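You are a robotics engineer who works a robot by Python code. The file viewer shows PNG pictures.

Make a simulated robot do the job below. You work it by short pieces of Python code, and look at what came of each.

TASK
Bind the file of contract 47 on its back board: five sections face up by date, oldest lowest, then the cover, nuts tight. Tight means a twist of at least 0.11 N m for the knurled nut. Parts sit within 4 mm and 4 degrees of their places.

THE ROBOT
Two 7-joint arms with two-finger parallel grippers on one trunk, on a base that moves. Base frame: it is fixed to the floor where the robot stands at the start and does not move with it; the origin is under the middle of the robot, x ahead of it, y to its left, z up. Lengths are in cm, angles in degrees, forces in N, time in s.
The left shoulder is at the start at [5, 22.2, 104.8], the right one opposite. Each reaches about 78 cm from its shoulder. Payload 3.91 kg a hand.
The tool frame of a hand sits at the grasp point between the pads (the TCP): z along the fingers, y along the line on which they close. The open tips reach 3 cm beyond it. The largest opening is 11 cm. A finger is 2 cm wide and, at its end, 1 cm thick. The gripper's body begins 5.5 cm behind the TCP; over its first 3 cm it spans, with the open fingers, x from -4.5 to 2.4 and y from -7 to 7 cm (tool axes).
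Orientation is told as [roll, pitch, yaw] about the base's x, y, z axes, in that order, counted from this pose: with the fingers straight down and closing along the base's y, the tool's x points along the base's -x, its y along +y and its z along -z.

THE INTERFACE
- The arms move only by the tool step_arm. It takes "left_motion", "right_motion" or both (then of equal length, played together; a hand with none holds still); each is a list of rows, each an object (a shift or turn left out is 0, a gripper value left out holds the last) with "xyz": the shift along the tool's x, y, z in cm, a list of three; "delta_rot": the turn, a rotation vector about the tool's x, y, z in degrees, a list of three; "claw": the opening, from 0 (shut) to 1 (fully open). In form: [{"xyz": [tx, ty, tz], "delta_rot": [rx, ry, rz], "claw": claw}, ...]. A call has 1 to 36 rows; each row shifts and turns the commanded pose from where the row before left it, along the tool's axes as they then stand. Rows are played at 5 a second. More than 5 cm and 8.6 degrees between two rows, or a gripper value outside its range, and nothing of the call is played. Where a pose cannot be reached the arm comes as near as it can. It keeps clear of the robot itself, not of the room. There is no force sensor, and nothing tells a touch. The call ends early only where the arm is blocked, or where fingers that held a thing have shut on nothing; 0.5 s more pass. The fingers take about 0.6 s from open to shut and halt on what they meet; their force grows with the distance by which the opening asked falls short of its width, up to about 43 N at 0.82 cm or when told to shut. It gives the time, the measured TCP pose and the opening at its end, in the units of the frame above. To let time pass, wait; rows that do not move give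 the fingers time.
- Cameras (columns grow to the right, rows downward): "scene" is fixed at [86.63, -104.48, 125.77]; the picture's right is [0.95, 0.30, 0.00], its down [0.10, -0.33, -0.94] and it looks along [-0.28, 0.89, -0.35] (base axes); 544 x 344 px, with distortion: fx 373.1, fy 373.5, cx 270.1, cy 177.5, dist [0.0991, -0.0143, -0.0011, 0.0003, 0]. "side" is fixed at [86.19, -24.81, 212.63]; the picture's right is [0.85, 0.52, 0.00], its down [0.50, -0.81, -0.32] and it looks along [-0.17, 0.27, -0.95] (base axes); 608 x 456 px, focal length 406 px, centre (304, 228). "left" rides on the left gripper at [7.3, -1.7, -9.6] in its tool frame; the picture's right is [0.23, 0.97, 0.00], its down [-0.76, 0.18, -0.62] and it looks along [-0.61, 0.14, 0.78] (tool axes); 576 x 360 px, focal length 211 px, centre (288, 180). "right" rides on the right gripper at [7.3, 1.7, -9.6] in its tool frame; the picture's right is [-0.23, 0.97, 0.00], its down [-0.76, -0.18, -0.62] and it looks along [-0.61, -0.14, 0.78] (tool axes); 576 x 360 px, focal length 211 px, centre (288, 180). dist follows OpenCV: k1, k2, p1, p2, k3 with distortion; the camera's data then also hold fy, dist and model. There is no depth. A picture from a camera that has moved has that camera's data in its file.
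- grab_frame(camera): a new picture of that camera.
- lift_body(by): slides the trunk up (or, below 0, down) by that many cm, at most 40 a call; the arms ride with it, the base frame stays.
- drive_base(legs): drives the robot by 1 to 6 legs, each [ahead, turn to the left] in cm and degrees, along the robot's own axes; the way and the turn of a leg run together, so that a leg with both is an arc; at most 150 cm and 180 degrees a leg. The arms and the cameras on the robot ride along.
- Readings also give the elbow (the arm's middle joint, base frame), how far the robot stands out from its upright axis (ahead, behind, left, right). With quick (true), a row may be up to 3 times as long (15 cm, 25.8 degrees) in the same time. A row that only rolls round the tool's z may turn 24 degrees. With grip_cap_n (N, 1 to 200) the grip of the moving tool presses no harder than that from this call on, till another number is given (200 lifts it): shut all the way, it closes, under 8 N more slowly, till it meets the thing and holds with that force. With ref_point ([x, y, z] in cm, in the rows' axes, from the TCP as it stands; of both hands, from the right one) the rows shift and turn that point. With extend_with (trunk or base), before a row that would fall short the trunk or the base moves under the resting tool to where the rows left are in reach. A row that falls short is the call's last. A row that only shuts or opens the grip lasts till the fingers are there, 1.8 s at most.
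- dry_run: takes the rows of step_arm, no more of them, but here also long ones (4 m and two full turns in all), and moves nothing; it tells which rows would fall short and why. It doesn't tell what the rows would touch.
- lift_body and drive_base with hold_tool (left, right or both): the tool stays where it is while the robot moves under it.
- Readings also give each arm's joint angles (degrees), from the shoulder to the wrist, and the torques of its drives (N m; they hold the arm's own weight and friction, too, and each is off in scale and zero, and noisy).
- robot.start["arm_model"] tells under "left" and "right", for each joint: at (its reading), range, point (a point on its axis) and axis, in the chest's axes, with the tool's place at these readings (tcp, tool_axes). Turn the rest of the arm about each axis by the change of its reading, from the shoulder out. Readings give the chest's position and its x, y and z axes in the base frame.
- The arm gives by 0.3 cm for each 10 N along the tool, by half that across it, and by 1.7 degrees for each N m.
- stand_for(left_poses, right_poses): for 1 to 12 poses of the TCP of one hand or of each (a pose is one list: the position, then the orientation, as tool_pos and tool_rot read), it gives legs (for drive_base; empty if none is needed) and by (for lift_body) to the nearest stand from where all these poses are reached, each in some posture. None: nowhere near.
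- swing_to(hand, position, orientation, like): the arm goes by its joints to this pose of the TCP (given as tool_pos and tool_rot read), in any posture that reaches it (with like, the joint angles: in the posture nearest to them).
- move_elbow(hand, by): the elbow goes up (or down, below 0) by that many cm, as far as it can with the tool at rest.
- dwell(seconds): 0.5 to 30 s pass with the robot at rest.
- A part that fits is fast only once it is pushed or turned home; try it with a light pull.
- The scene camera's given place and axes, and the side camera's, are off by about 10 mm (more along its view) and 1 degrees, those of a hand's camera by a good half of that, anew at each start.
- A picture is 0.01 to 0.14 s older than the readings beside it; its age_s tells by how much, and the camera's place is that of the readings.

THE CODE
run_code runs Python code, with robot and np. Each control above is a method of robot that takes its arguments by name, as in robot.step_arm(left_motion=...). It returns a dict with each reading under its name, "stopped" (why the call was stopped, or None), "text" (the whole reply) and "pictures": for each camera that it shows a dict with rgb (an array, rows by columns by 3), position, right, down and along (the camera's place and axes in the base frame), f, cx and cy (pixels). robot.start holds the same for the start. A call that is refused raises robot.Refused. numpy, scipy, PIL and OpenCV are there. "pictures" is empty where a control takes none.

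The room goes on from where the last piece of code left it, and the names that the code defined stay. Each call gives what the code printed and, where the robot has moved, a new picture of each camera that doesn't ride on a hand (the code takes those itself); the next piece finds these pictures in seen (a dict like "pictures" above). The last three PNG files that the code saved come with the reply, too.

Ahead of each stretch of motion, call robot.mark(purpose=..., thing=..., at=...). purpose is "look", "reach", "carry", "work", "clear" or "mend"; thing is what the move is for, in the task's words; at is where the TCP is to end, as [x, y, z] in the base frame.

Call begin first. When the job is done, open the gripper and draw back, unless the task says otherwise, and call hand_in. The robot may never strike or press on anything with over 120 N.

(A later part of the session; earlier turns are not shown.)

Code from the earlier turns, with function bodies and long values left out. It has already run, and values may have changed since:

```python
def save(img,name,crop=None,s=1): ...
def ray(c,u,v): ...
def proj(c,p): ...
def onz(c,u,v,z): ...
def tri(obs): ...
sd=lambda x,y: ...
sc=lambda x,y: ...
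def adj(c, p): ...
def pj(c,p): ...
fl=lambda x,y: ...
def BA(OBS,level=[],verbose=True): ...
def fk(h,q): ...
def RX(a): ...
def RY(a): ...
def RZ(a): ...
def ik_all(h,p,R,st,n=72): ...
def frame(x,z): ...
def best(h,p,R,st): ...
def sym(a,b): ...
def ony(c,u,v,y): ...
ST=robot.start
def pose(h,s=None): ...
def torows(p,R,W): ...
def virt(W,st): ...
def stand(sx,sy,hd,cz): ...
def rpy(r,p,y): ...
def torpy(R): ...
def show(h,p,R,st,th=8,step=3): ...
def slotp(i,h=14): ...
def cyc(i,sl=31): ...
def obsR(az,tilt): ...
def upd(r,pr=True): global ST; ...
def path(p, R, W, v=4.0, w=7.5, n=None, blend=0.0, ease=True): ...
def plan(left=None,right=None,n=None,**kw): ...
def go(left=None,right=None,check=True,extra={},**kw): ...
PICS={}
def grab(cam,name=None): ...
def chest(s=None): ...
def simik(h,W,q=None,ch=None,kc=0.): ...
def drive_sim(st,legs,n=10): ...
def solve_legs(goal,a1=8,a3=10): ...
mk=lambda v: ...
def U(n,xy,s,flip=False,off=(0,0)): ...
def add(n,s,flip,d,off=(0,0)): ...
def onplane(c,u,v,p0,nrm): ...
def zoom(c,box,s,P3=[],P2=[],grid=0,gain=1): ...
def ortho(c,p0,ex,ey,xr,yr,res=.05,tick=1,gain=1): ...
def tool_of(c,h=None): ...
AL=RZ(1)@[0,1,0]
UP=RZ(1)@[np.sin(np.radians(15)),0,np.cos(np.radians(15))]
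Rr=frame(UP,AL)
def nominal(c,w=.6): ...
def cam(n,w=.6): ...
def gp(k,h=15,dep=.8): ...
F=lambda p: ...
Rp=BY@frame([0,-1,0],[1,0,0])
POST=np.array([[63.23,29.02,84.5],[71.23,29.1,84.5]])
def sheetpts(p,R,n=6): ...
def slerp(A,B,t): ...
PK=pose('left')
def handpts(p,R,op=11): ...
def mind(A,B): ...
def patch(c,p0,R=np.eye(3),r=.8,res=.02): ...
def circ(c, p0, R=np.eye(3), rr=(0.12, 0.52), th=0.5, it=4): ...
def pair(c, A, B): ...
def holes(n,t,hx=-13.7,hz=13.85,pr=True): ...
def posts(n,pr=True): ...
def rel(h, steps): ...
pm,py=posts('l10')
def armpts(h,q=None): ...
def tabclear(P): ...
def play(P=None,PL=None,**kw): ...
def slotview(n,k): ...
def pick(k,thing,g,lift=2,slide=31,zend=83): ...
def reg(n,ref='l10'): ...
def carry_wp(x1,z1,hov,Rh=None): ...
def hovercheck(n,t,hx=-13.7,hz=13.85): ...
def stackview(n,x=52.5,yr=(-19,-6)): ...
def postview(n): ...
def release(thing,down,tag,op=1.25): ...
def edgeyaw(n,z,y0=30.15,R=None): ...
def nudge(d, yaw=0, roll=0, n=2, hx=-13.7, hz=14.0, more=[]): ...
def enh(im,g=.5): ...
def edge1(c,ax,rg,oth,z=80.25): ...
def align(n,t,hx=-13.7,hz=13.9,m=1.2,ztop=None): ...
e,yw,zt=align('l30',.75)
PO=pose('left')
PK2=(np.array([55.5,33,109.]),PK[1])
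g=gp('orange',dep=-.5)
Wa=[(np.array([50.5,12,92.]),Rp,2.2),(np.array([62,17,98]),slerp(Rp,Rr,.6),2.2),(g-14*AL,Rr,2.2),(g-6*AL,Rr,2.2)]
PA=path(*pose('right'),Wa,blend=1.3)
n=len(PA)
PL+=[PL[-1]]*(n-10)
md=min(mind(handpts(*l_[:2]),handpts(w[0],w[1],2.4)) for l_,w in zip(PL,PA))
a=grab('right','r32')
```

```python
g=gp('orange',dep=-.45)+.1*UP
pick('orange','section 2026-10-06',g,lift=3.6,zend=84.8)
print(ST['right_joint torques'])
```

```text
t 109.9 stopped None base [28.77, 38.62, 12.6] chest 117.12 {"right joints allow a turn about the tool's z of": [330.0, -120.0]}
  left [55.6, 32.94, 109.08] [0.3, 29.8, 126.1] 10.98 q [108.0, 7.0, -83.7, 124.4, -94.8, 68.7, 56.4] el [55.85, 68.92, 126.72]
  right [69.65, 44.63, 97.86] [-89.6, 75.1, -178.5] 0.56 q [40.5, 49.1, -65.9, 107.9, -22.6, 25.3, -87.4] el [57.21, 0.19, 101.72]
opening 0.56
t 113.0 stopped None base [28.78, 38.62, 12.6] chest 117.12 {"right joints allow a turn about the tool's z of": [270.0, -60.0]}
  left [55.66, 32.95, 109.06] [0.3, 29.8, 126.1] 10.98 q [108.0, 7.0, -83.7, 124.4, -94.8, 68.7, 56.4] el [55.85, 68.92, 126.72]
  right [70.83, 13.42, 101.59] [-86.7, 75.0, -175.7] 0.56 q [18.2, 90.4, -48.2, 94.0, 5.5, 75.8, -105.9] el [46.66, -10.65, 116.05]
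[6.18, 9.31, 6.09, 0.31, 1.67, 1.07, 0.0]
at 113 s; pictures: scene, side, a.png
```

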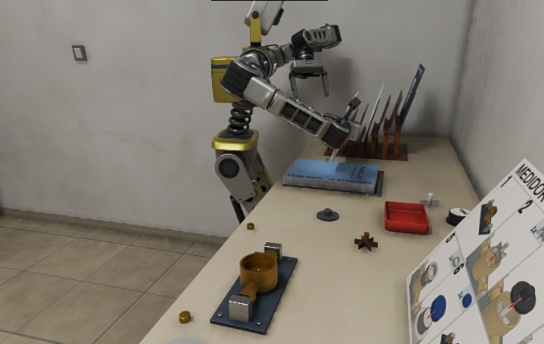

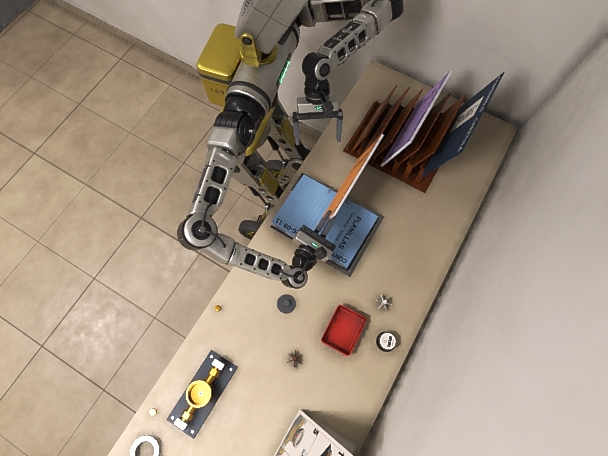

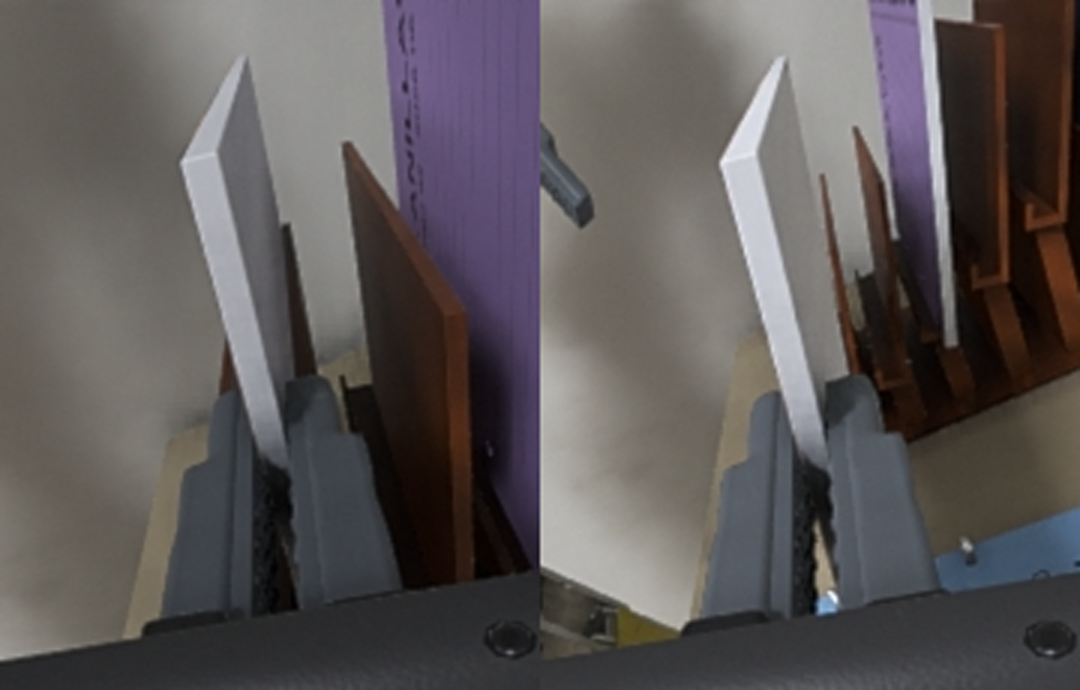

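```python
hov=np.array([52.25,15.15,86.65]);Rh=RZ(-.45)@RX(-3.3)@Rp
W2=[(np.array([68.5,10,101]),slerp(Rr,Rp,.15)),(np.array([60,9,95.5]),slerp(Rr,Rp,.7)),(np.array([52.5,11,89.2]),Rh),(hov,Rh)]
PR=path(*pose('right'),W2,blend=1.0,w=6.5);n=len(PR)
PO=(np.array([63.45,30.2,93.3]),obsR(-50,25.3))
PL=[pose('left')]*(n-10)+path(*pose('left'),[PO],n=10)
md=[round(mind(handpts(*l_[:2]),sheetpts(r_[0]+1.3*r_[1][:,2],r_[1],20)),1) for l_,r_ in zip(PL,PR)]
print(n,min(md),tabclear(PR),max(sheetpts(*r_[:2])[:,1].max() for r_ in PR),np.round([sheetpts(*r_[:2])[:,2].min() for r_ in PR],1))
assert min(md)>2.2 and tabclear(PR)>.7
play(PR,PL)
e,ey=hovercheck('l33',.56,hz=15.2);e,yw,zt=align('l33',.56,hz=15.2)
```

```text
21 4.1 1.82 42.602471226509984 [87.1 87.1 87.2 87.2 87.3 87.4 87.6 87.8 88.1 88.5 88.9 89.3 89.7 89.8 89.7 89.4 89.  88.4 87.4 86.4 85.8]
t 117.7 stopped None base [28.78, 38.62, 12.6] chest 117.13 {"left joints allow a turn about the tool's z of": [230.0, -160.0], "right joints allow a turn about the tool's z of": [130.0, -10.0]}
  left [63.35, 30.11, 93.34] [-0.4, 25.7, 129.6] 10.98 q [92.0, -2.6, -104.3, 104.6, -112.8, 58.5, 52.6] el [58.3, 64.2, 117.68]
  right [52.27, 15.58, 86.67] [-89.7, 2.5, 90.4] 0.56 q [-11.7, 62.4, -88.5, 124.3, 86.7, 105.0, -153.7] el [41.05, -8.09, 101.99]
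holes [67.427 29.266 86.067] 0.13 [(np.float64(0.563), 0.014), (np.float64(0.571), 0.014)] in tool [-13.593  -0.07   15.252] plane z 86.27775791210858
reg [ 0.004  0.006 -0.165 -0.169]
error (to move) [-0.306 -0.322 -1.775] yaw 0.4655075132900761 [0.62, 6.0, 0.3, 4.43, -1.68, 0.84, 0.11]
holes [67.427 29.266 86.067] 0.13 [(np.float64(0.563), 0.014), (np.float64(0.571), 0.014)] in tool [-13.593  -0.07   15.252] plane z 86.27775791210858
l33 move x -0.296 y -0.388 (edge) -0.381 (holes) yaw 0.40 top z 86.07 [31.4  31.43 60.37 74.31]
at 118 s; pictures: scene, side, a.png
```

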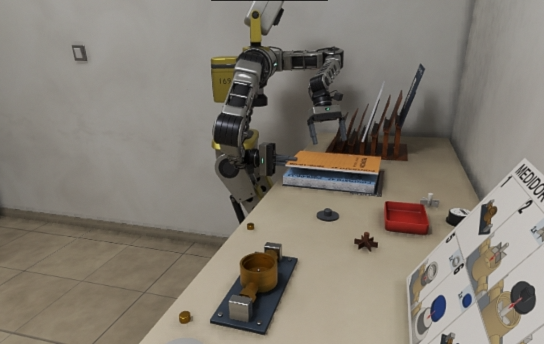

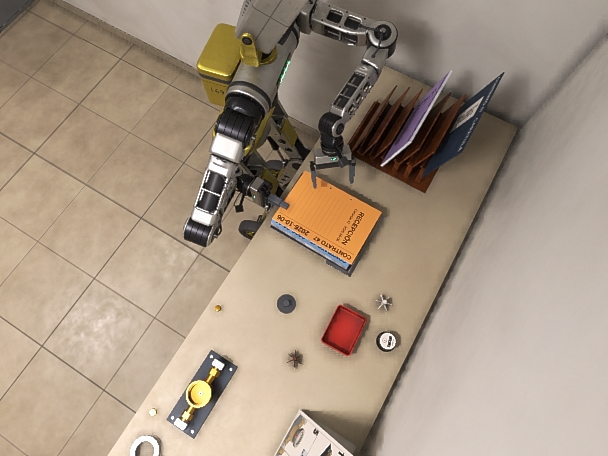

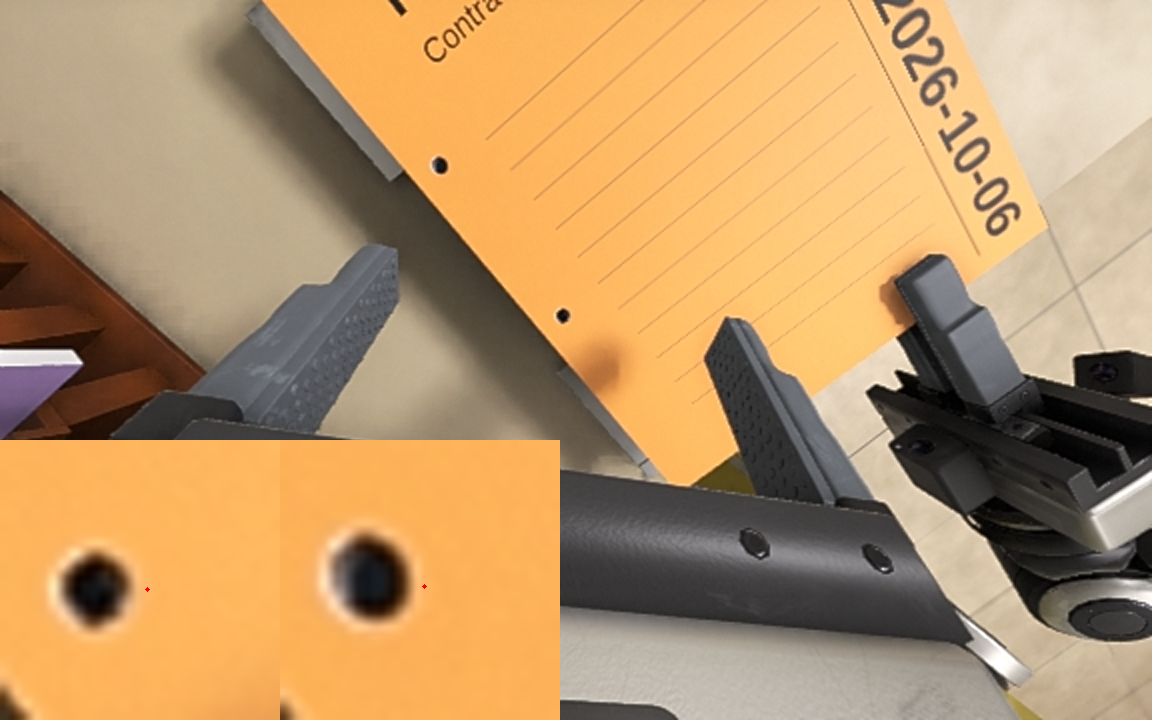

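```python
nudge(e+[0,0,-.45],yaw=yw,roll=-.5,n=2,hz=15.25)
e,yw,zt=align('l34',.56,hz=15.2)
assert np.linalg.norm(e)<.25
nudge(e+[-.01,.02,0],yaw=yw,n=1,hz=15.25,more=[[0,0,-.1],[0,0,-.25],[0,0,-.45],[0,0,-.7]]);print(ST['right_joint torques'])
e,yw,zt=align('l35',.56,hz=15.2);save(enh(postview('l35')),'a.png');grab('right','r35');save(stackview('r35',52.25),'b.png')
```

```text
t 118.6 stopped None base [28.78, 38.62, 12.6] chest 117.1 {"right joints allow a turn about the tool's z of": [150.0, -20.0]}
  left [63.33, 30.12, 93.36] [-0.4, 25.7, 129.6] 10.98 q [92.0, -2.6, -104.3, 104.7, -112.8, 58.6, 52.6] el [58.3, 64.2, 117.68]
  right [51.9, 15.08, 86.31] [-89.7, 3.1, 90.5] 0.56 q [-15.4, 62.7, -85.0, 123.4, 85.8, 103.9, -152.8] el [40.28, -8.04, 102.22]
holes [67.066 28.799 85.521] 0.31 [(np.float64(0.563), 0.006), (np.float64(0.574), 0.009)] in tool [-13.609  -0.026  15.285] plane z 85.77460565613532
l34 move x 0.052 y 0.072 (edge) 0.097 (holes) yaw 0.32 top z 85.52 [31.41 31.44 60.33 74.33]
t 120.5 stopped None base [28.78, 38.62, 12.6] chest 117.1 {"right joints allow a turn about the tool's z of": [150.0, -20.0]}
  left [63.32, 30.12, 93.36] [-0.4, 25.7, 129.6] 10.98 q [92.0, -2.6, -104.3, 104.7, -112.8, 58.6, 52.6] el [58.3, 64.2, 117.68]
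  right [52.01, 15.04, 85.79] [-89.9, 3.0, 91.0] 0.56 q [-15.2, 62.3, -84.9, 121.9, 85.9, 103.4, -151.6] el [40.34, -7.88, 102.06]
[-0.46, 5.95, 0.35, 4.42, -1.64, 1.03, 0.03]
holes [67.023 28.898 84.982] 0.67 [(np.float64(0.593), 0.011), (np.float64(0.579), 0.011)] in tool [-13.617   0.069  15.253] plane z 85.33151007486391
l35 move x 0.085 y -0.032 (edge) -0.001 (holes) yaw -0.18 top z 84.98 [31.41 31.45 60.33 74.31]
at 121 s; pictures: scene, side, a.png, b.png
```

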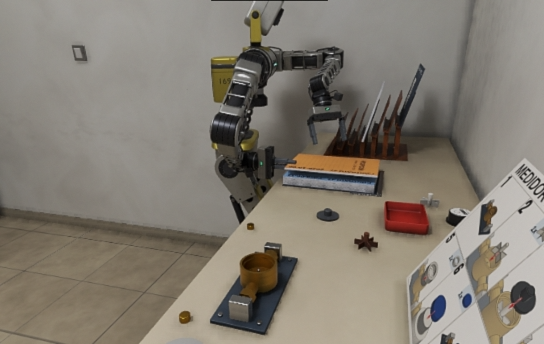

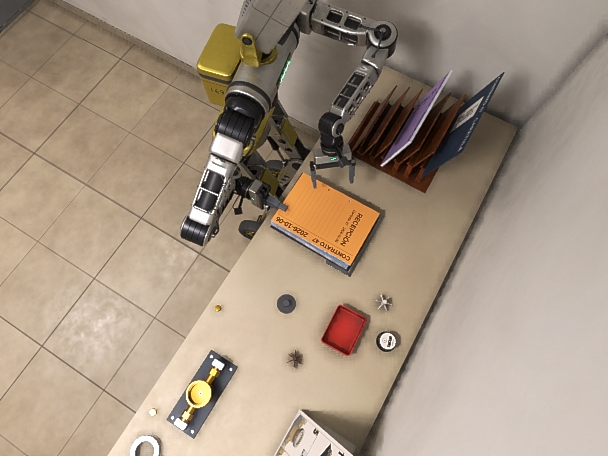

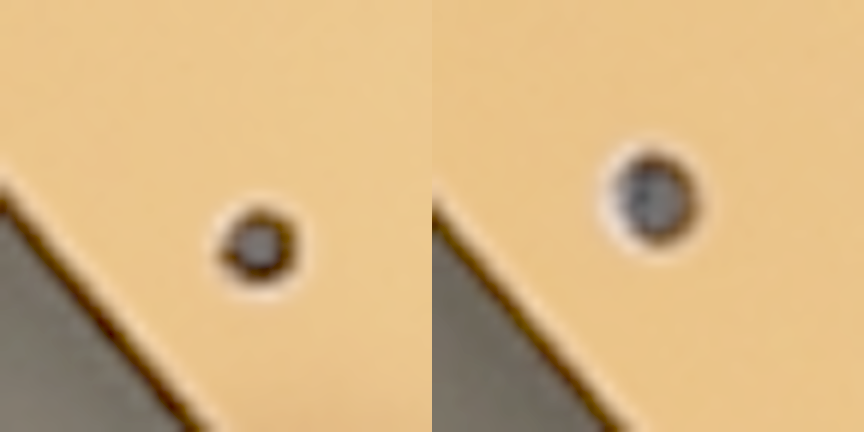

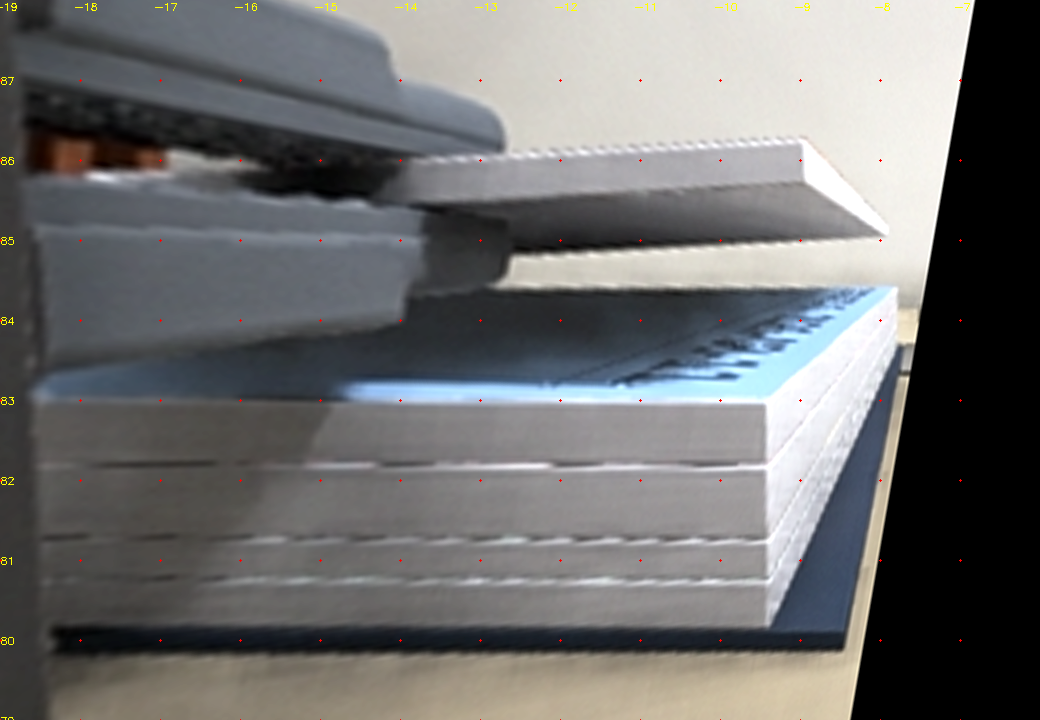

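```python
def release2(thing,down,tag,op=1.25,dx=0):
    p,R=pose('right')
    if down>0:
        n=int(np.ceil(down/.3));upd(robot.step_arm(right_motion=rel('right',[([dx,0,-down*(i+1)/n],) for i in range(n)])),False);print(ST['right_tool_pos'],ST['right_joint torques'])
    robot.mark(purpose='clear',thing=thing,at=F(p+[-3.8,0,-down]))
    upd(robot.step_arm(right_motion=rel('right',[([0,0,0],op),([-.5,0,0],),([-1.3,0,0],),([-2.2,0,0],),([-3.1,0,0],),([-3.8,0,.1],)])));print(ST['right_joint torques'])
    b=grab('left','l'+tag);a=grab('right','r'+tag)
    save(b['rgb'],'a.png',None,2);save(stackview('r'+tag,52.25),'b.png')
release2('section 2026-10-06',.7,'36',dx=.04)
```

```text
[52.17, 14.99, 85.07] [0.05, 5.07, 0.56, 4.06, -1.55, 1.02, 0.11]
t 123.4 stopped None base [28.78, 38.62, 12.6] chest 117.09 {"right joints allow a turn about the tool's z of": [130.0, -20.0]}
  left [63.32, 30.13, 93.36] [-0.4, 25.7, 129.6] 10.98 q [92.0, -2.6, -104.3, 104.7, -112.8, 58.6, 52.6] el [58.3, 64.2, 117.68]
  right [48.32, 14.95, 85.25] [-89.9, 2.9, 91.1] 1.26 q [-25.7, 59.0, -79.3, 118.9, 79.4, 103.8, -151.1] el [36.95, -7.78, 101.65]
[-2.12, 5.01, -0.82, 3.93, -0.87, 0.55, -0.1]
at 123 s; pictures: scene, side, a.png, b.png
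```

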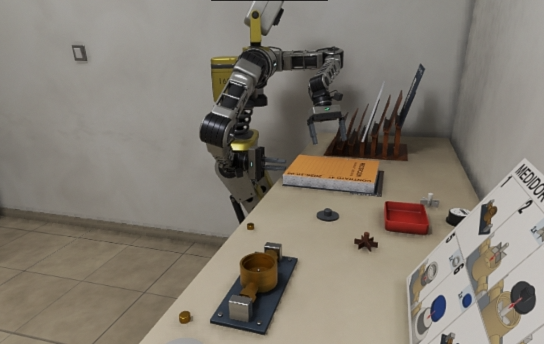

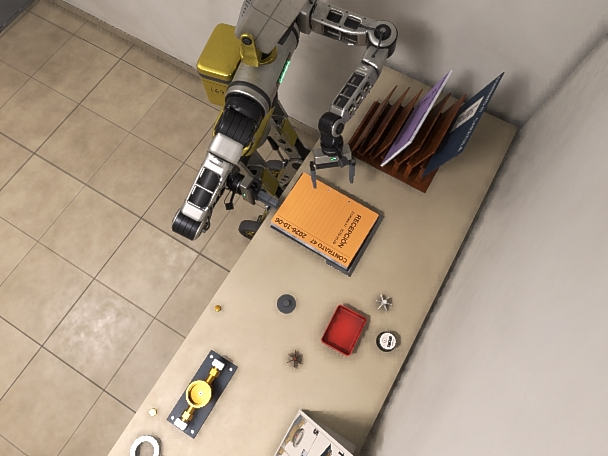

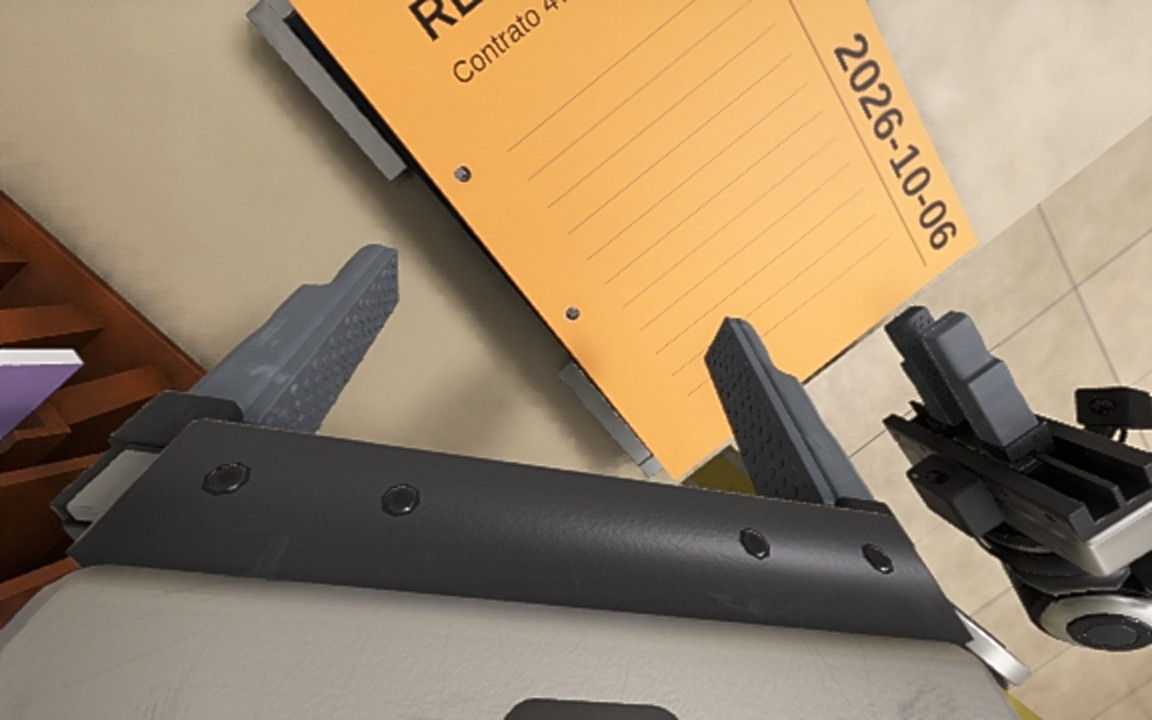

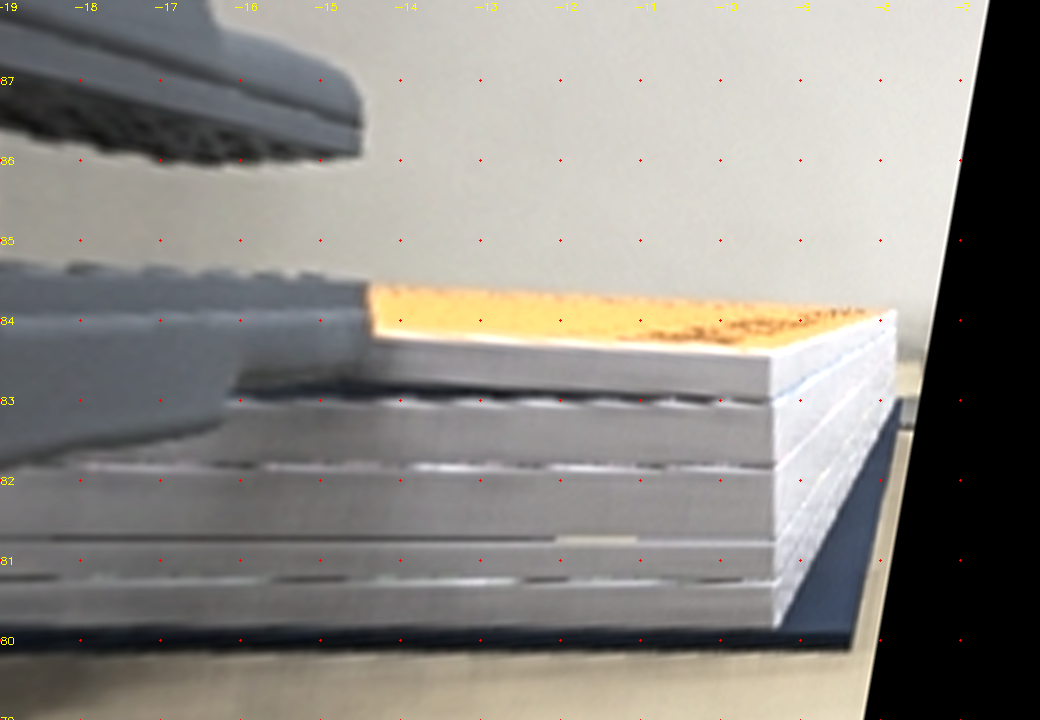

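```python
def brk(n):
    c=cam(n,1);v=[edge1(c,1,(31.0,31.8),(55,60)),edge1(c,1,(31.0,31.8),(75,80)),edge1(c,0,(60.0,61.0),(30.75,31.2)),edge1(c,0,(74.0,75.0),(30.75,31.2))]
    return np.array([(v[2]+v[3])/2-67.483,(v[0]+v[1])/2-31.406,0])
rows_=[]
for n,z in(('l12',84.25),('l24',84.75),('l27',83.0),('l31',83.4),('l36',84.4)):
    o=brk(n);print(n,o);rows_.append(np.vstack([ortho(cam(n,1),[pm[0]+o[0]+s*4,pm[1]+o[1]+s*.042,z],[1,0,0],[0,1,0],(-.7,.7),(-.7,.7),.005,.5) for s in(-1,1)]))
save(np.hstack(rows_),'a.png')
c=cam('l36',1);H=[circ(c,[q[0],q[1],84.4]) for q in POST];print(H,pair(c,H[0][0],H[1][0]));edgeyaw('l36',84.45);edgeyaw('l31',82.95);edgeyaw('l27',82.2)
save(np.vstack([enh(ortho(cam(n,1),[0,0,80.25]+brk(n),[1,0,0],[0,1,0],(50,86),(27,33),.025),.6) for n in('l10','l13','l31','l36')]),'b.png')
s1=dict(seen['side']);s1['cam']='side'
save(np.hstack([ortho(cam(s),[0,0,80.25],[1,0,0],[0,1,0],(48,88),(4,34),.06,5) for s in(PICS['s0'],s1)]),'c.png')
```

```text
l12 [-0.002 -0.048  0.   ]
l24 [-0.062 -0.049  0.   ]
l27 [0.008 0.079 0.   ]
l31 [-0.12   0.011  0.   ]
l36 [-0.162  0.021  0.   ]
[(array([62.943, 28.906, 84.4  ]), np.float64(0.621), 0.019), (array([70.994, 28.807, 84.4  ]), np.float64(0.661), 0.017)] (array([66.963, 28.856, 84.534]), np.float64(-0.7051610311139325))
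l36 edge y 30.113 yaw -0.85 sd 0.007
l31 edge y 30.106 yaw -0.85 sd 0.004
l27 edge y 30.074 yaw -0.78 sd 0.004
at 123 s; pictures: a.png, b.png, c.png
```

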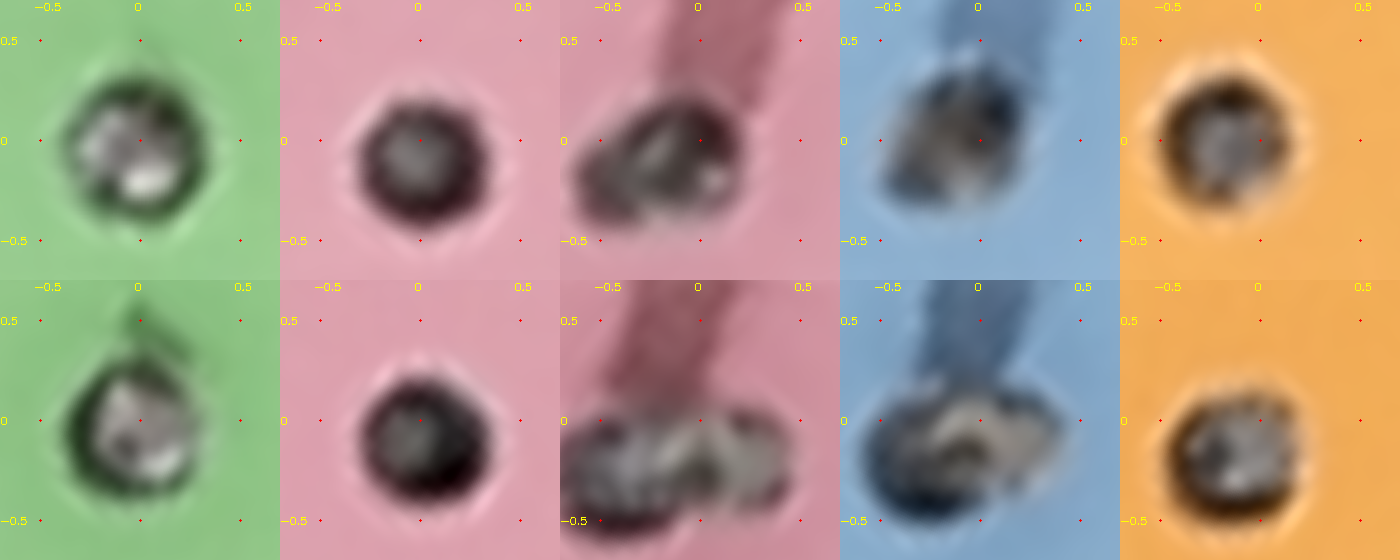

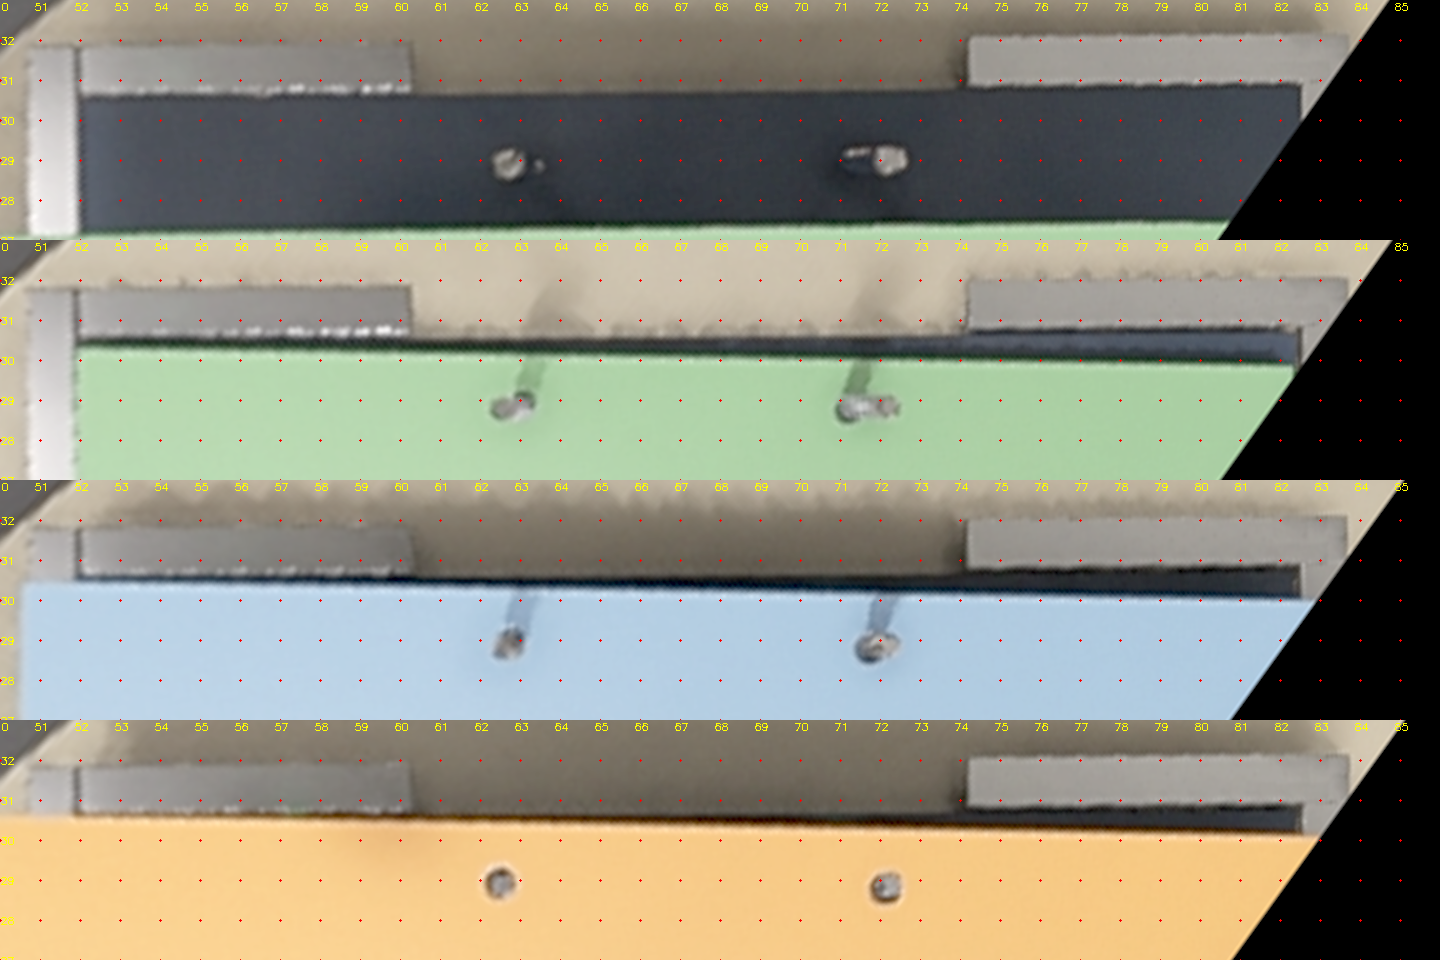

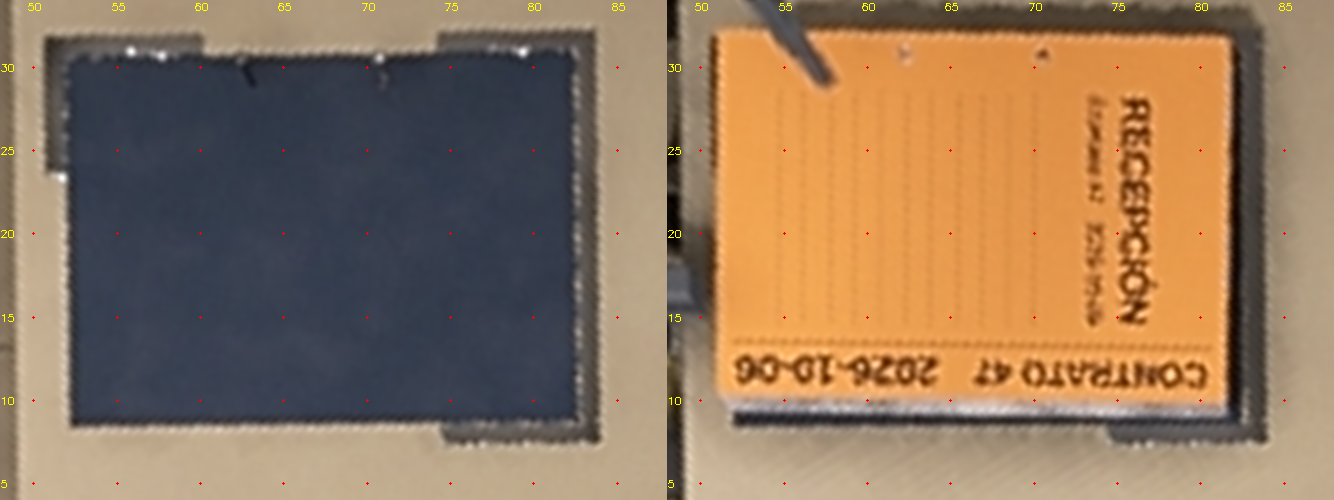

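```python
robot.mark(purpose='mend',thing='stack of sections',at=[49.8,15.0,82.1])
go(right=[(np.array([48.3,15,84.8]),Rp,.9),(np.array([48.6,15,82.15]),Rp)],v=1.0,w=3)
grab('right','r37');grab('left','l37');print(ST['right_joint torques'])
p,R=pose('right');save(stackview('r37',52.2,(-18,-7)),'a.png');save(stackview('r37',p[0]+3,(-18,-7)),'b.png')
save(ortho(cam('l37',1),[0,0,83.5],[1,0,0],[0,1,0],(46,58),(7,22),.02),'c.png')
```

```text
rows 6
t 125.0 stopped None base [28.78, 38.62, 12.6] chest 117.11 {"right joints allow a turn about the tool's z of": [130.0, -30.0]}
  left [63.31, 30.12, 93.37] [-0.4, 25.7, 129.6] 10.98 q [92.1, -2.6, -104.2, 104.8, -112.7, 58.6, 52.6] el [58.28, 64.46, 117.69]
  right [48.63, 15.0, 82.21] [-89.7, 0.4, 90.5] 0.95 q [-26.4, 55.2, -75.8, 112.2, 80.8, 101.6, -144.9] el [36.35, -6.97, 100.18]
[-1.72, 4.11, -0.56, 3.31, -0.69, 0.45, -0.03]
at 125 s; pictures: scene, side, a.png, b.png, c.png
```

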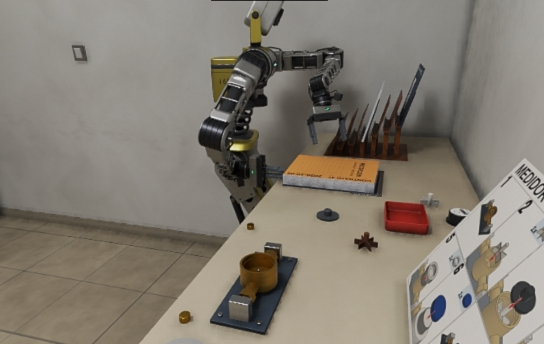

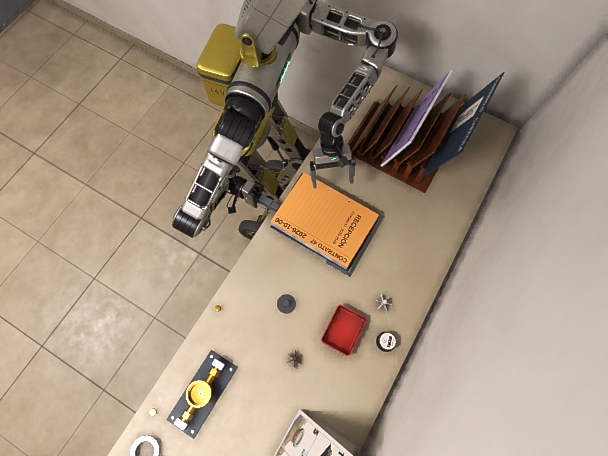

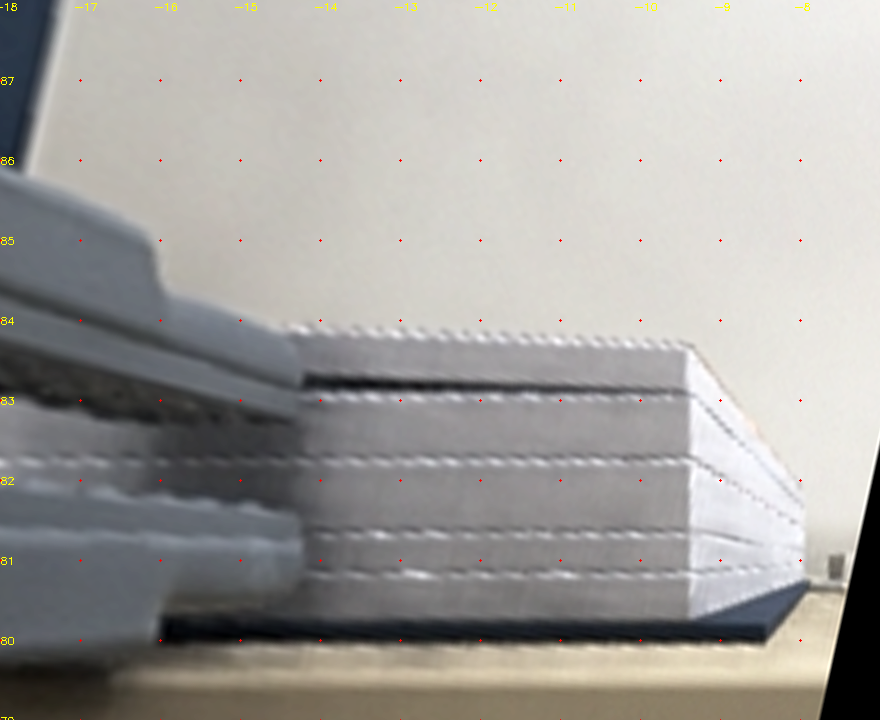

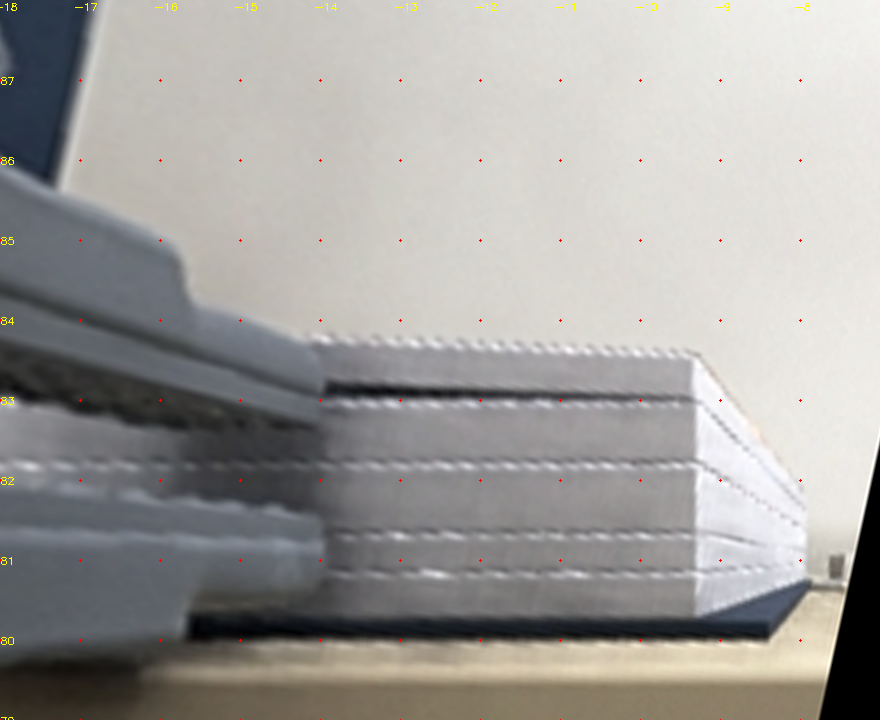

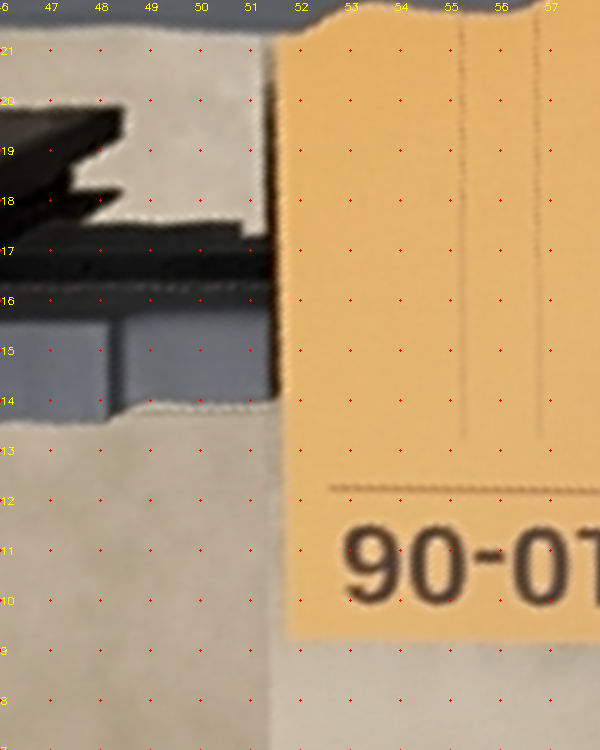

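```python
upd(robot.step_arm(right_motion=rel('right',[([x,0,-.1],) for x in(.3,.55,.75,.95,1.1)])));print(ST['right_joint torques'])
grab('right','r38');b=grab('left','l38');edgeyaw('l38',83.6)
save(stackview('r38',52.5,(-18,-7)),'a.png');save(b['rgb'],'b.png',None,2)
```

```text
t 126.1 stopped None base [28.77, 38.62, 12.6] chest 116.94 {"right joints allow a turn about the tool's z of": [130.0, -30.0]}
  left [63.26, 30.0, 93.39] [-0.5, 25.7, 129.5] 10.98 q [92.1, -2.6, -104.2, 104.8, -112.7, 58.6, 52.6] el [58.3, 64.12, 117.68]
  right [49.3, 15.14, 81.97] [-89.5, 0.5, 90.2] 0.94 q [-25.7, 55.4, -75.2, 112.4, 81.8, 100.6, -144.9] el [36.32, -6.65, 100.36]
[0.63, 4.41, 1.39, 3.69, -0.67, 0.02, -0.06]
l38 edge y 30.106 yaw -0.43 sd 0.004
at 126 s; pictures: scene, side, a.png, b.png
```

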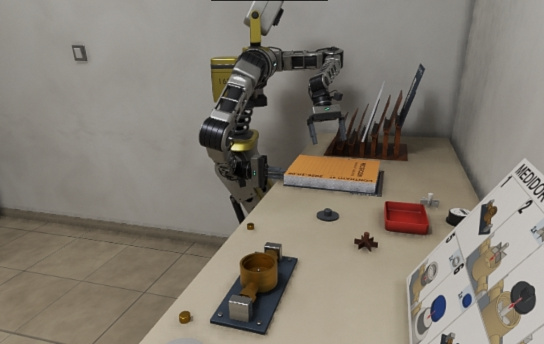

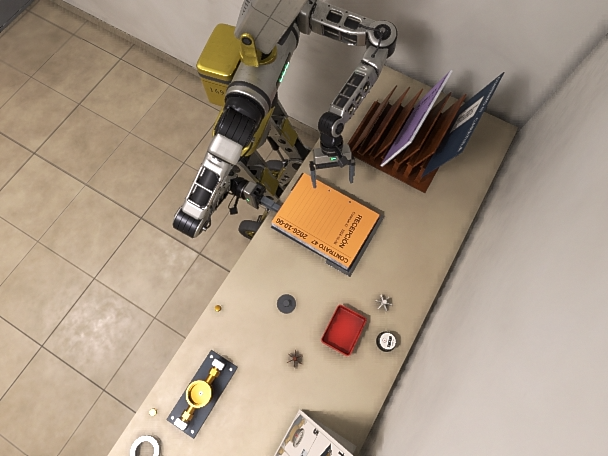

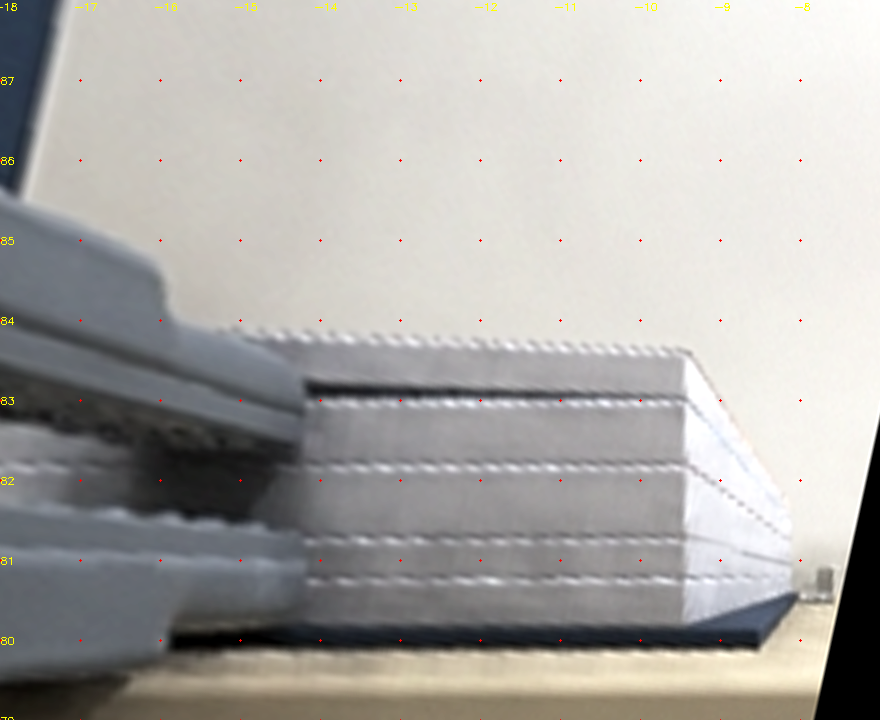

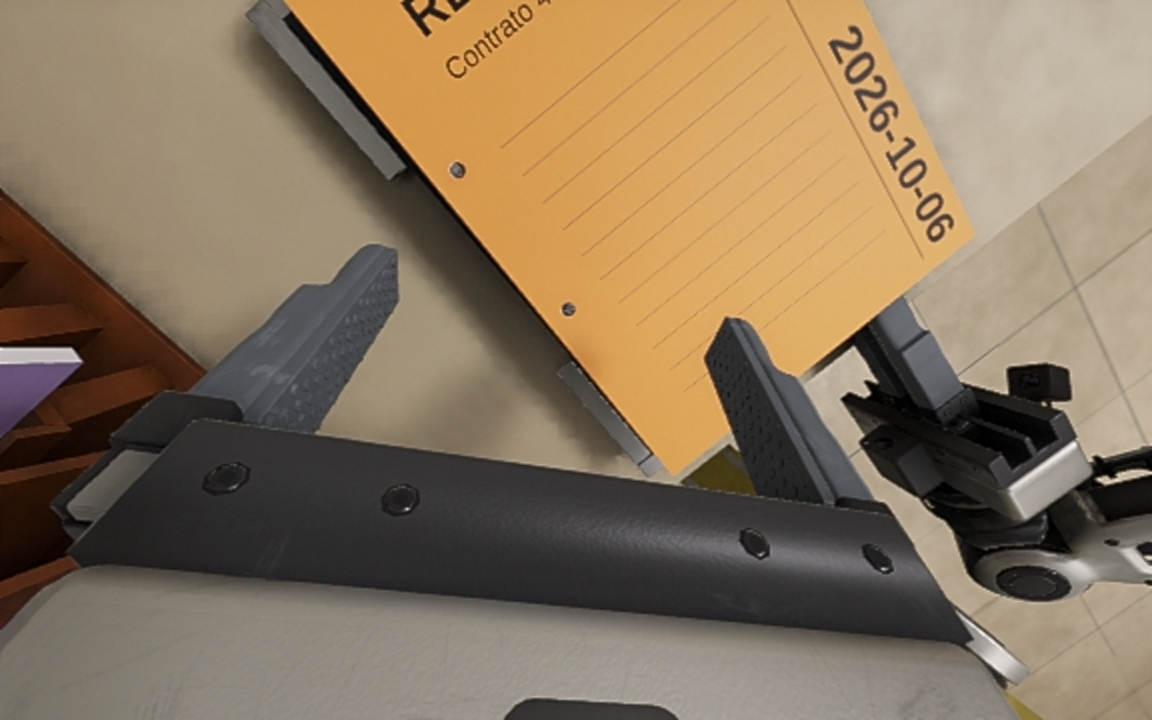

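```python
def holeview(L):
    rows_=[]
    for n,z in L:
        o=brk(n);print(n,o);rows_.append(np.vstack([ortho(cam(n,1),[pm[0]+o[0]+s*4,pm[1]+o[1]+s*.042,z],[1,0,0],[0,1,0],(-.7,.7),(-.7,.7),.004,.5) for s in(-1,1)]))
    return np.hstack(rows_)
save(holeview([('l37',84.5),('l38',84.5)]),'a.png')
for n in('l37','l38'):
    c=cam(n,1);H=[circ(c,[q[0],q[1],84.4]) for q in POST];m,y=pair(c,H[0][0],H[1][0]);print(m-brk(n)-pm,y)
s1=dict(seen['side']);s1['cam']='side'
save(np.hstack([ortho(cam(s),[0,0,80.25],[1,0,0],[0,1,0],(48,88),(4,34),.06,5) for s in(PICS['s0'],s1)]),'c.png')
save(np.hstack([zoom(cam(n),(200,10,340,90),5) for n in('r37','r38')]),'b.png')
```

```text
l37 [-0.161  0.015  0.   ]
l38 [-0.086 -0.079  0.   ]
[-0.17  -0.105  0.234] -0.7383453212837983
[-0.007 -0.084  0.209] -0.434906989644429
at 126 s; pictures: a.png, c.png, b.png
```

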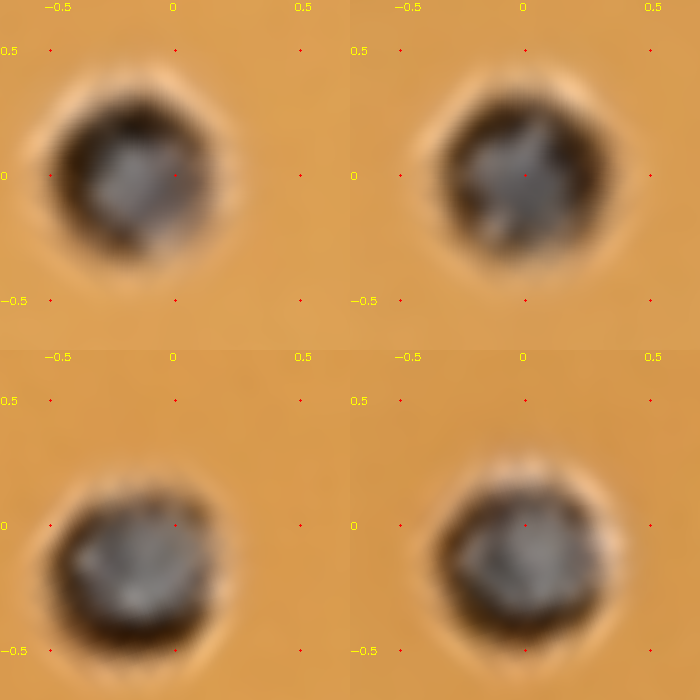

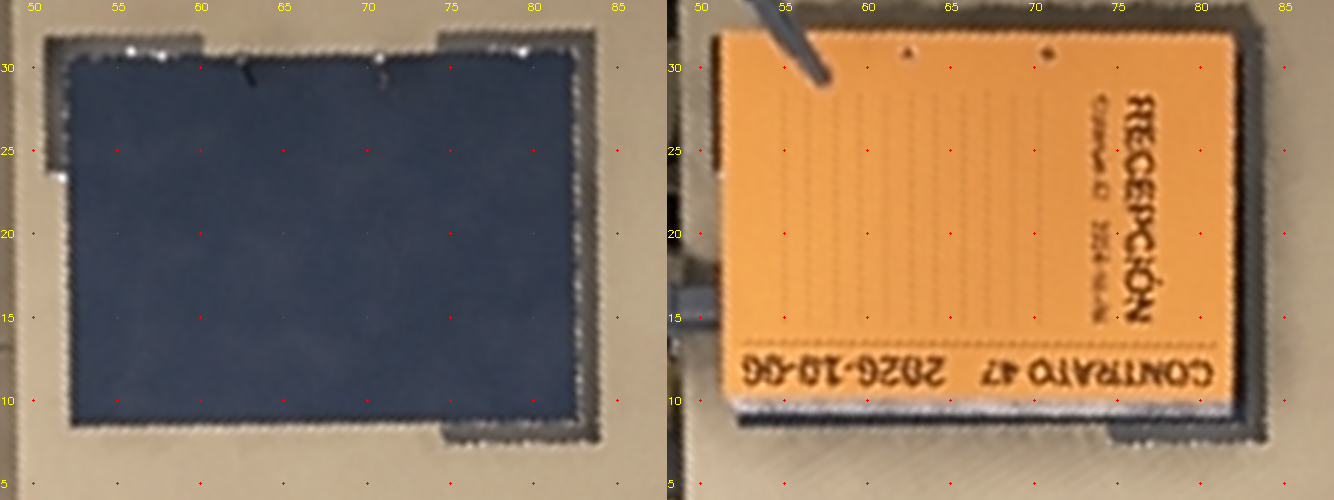

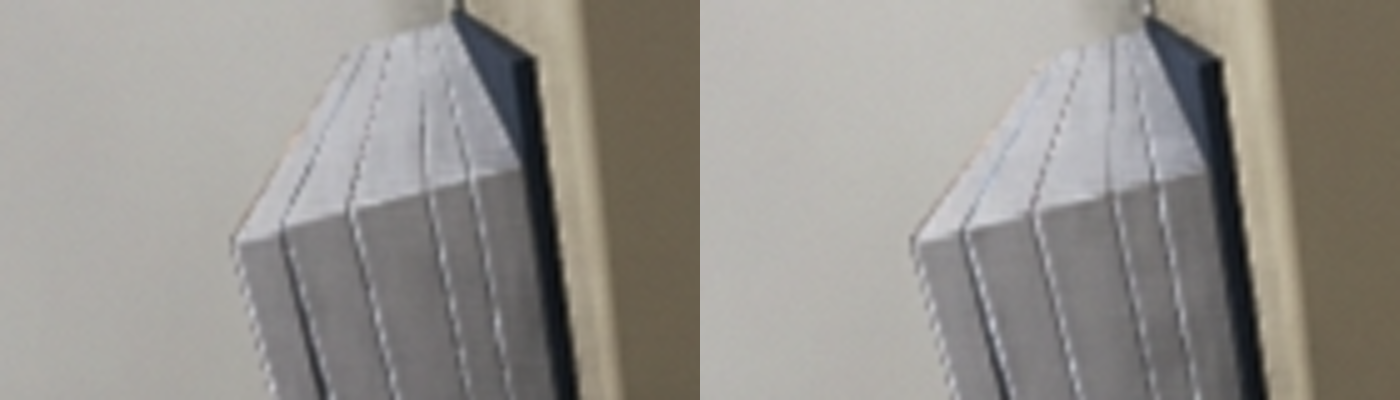

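```python
upd(robot.step_arm(right_motion=rel('right',[([x,0,.02],) for x in(.16,.32)])));print(ST['right_joint torques'])
grab('right','r39');b=grab('left','l39');edgeyaw('l39',83.6)
save(stackview('r39',52.5,(-18,-7)),'a.png');save(b['rgb'],'b.png',None,2);save(holeview([('l38',84.5),('l39',84.5)]),'c.png')
```

```text
t 126.7 stopped None base [28.77, 38.62, 12.6] chest 116.94 {"right joints allow a turn about the tool's z of": [130.0, -30.0]}
  left [63.25, 29.99, 93.4] [-0.5, 25.7, 129.5] 10.98 q [92.1, -2.6, -104.2, 104.8, -112.7, 58.6, 52.6] el [58.3, 64.12, 117.68]
  right [49.42, 14.99, 82.01] [-89.5, 0.5, 90.1] 0.91 q [-25.6, 55.4, -75.1, 112.5, 82.1, 100.5, -144.9] el [36.39, -6.99, 100.02]
[2.2, 5.27, 2.36, 3.87, -0.59, -0.47, -0.04]
l39 edge y 30.117 yaw -0.22 sd 0.003
l38 [-0.086 -0.079  0.   ]
l39 [-0.105 -0.089  0.   ]
at 127 s; pictures: scene, side, a.png, b.png, c.png
```

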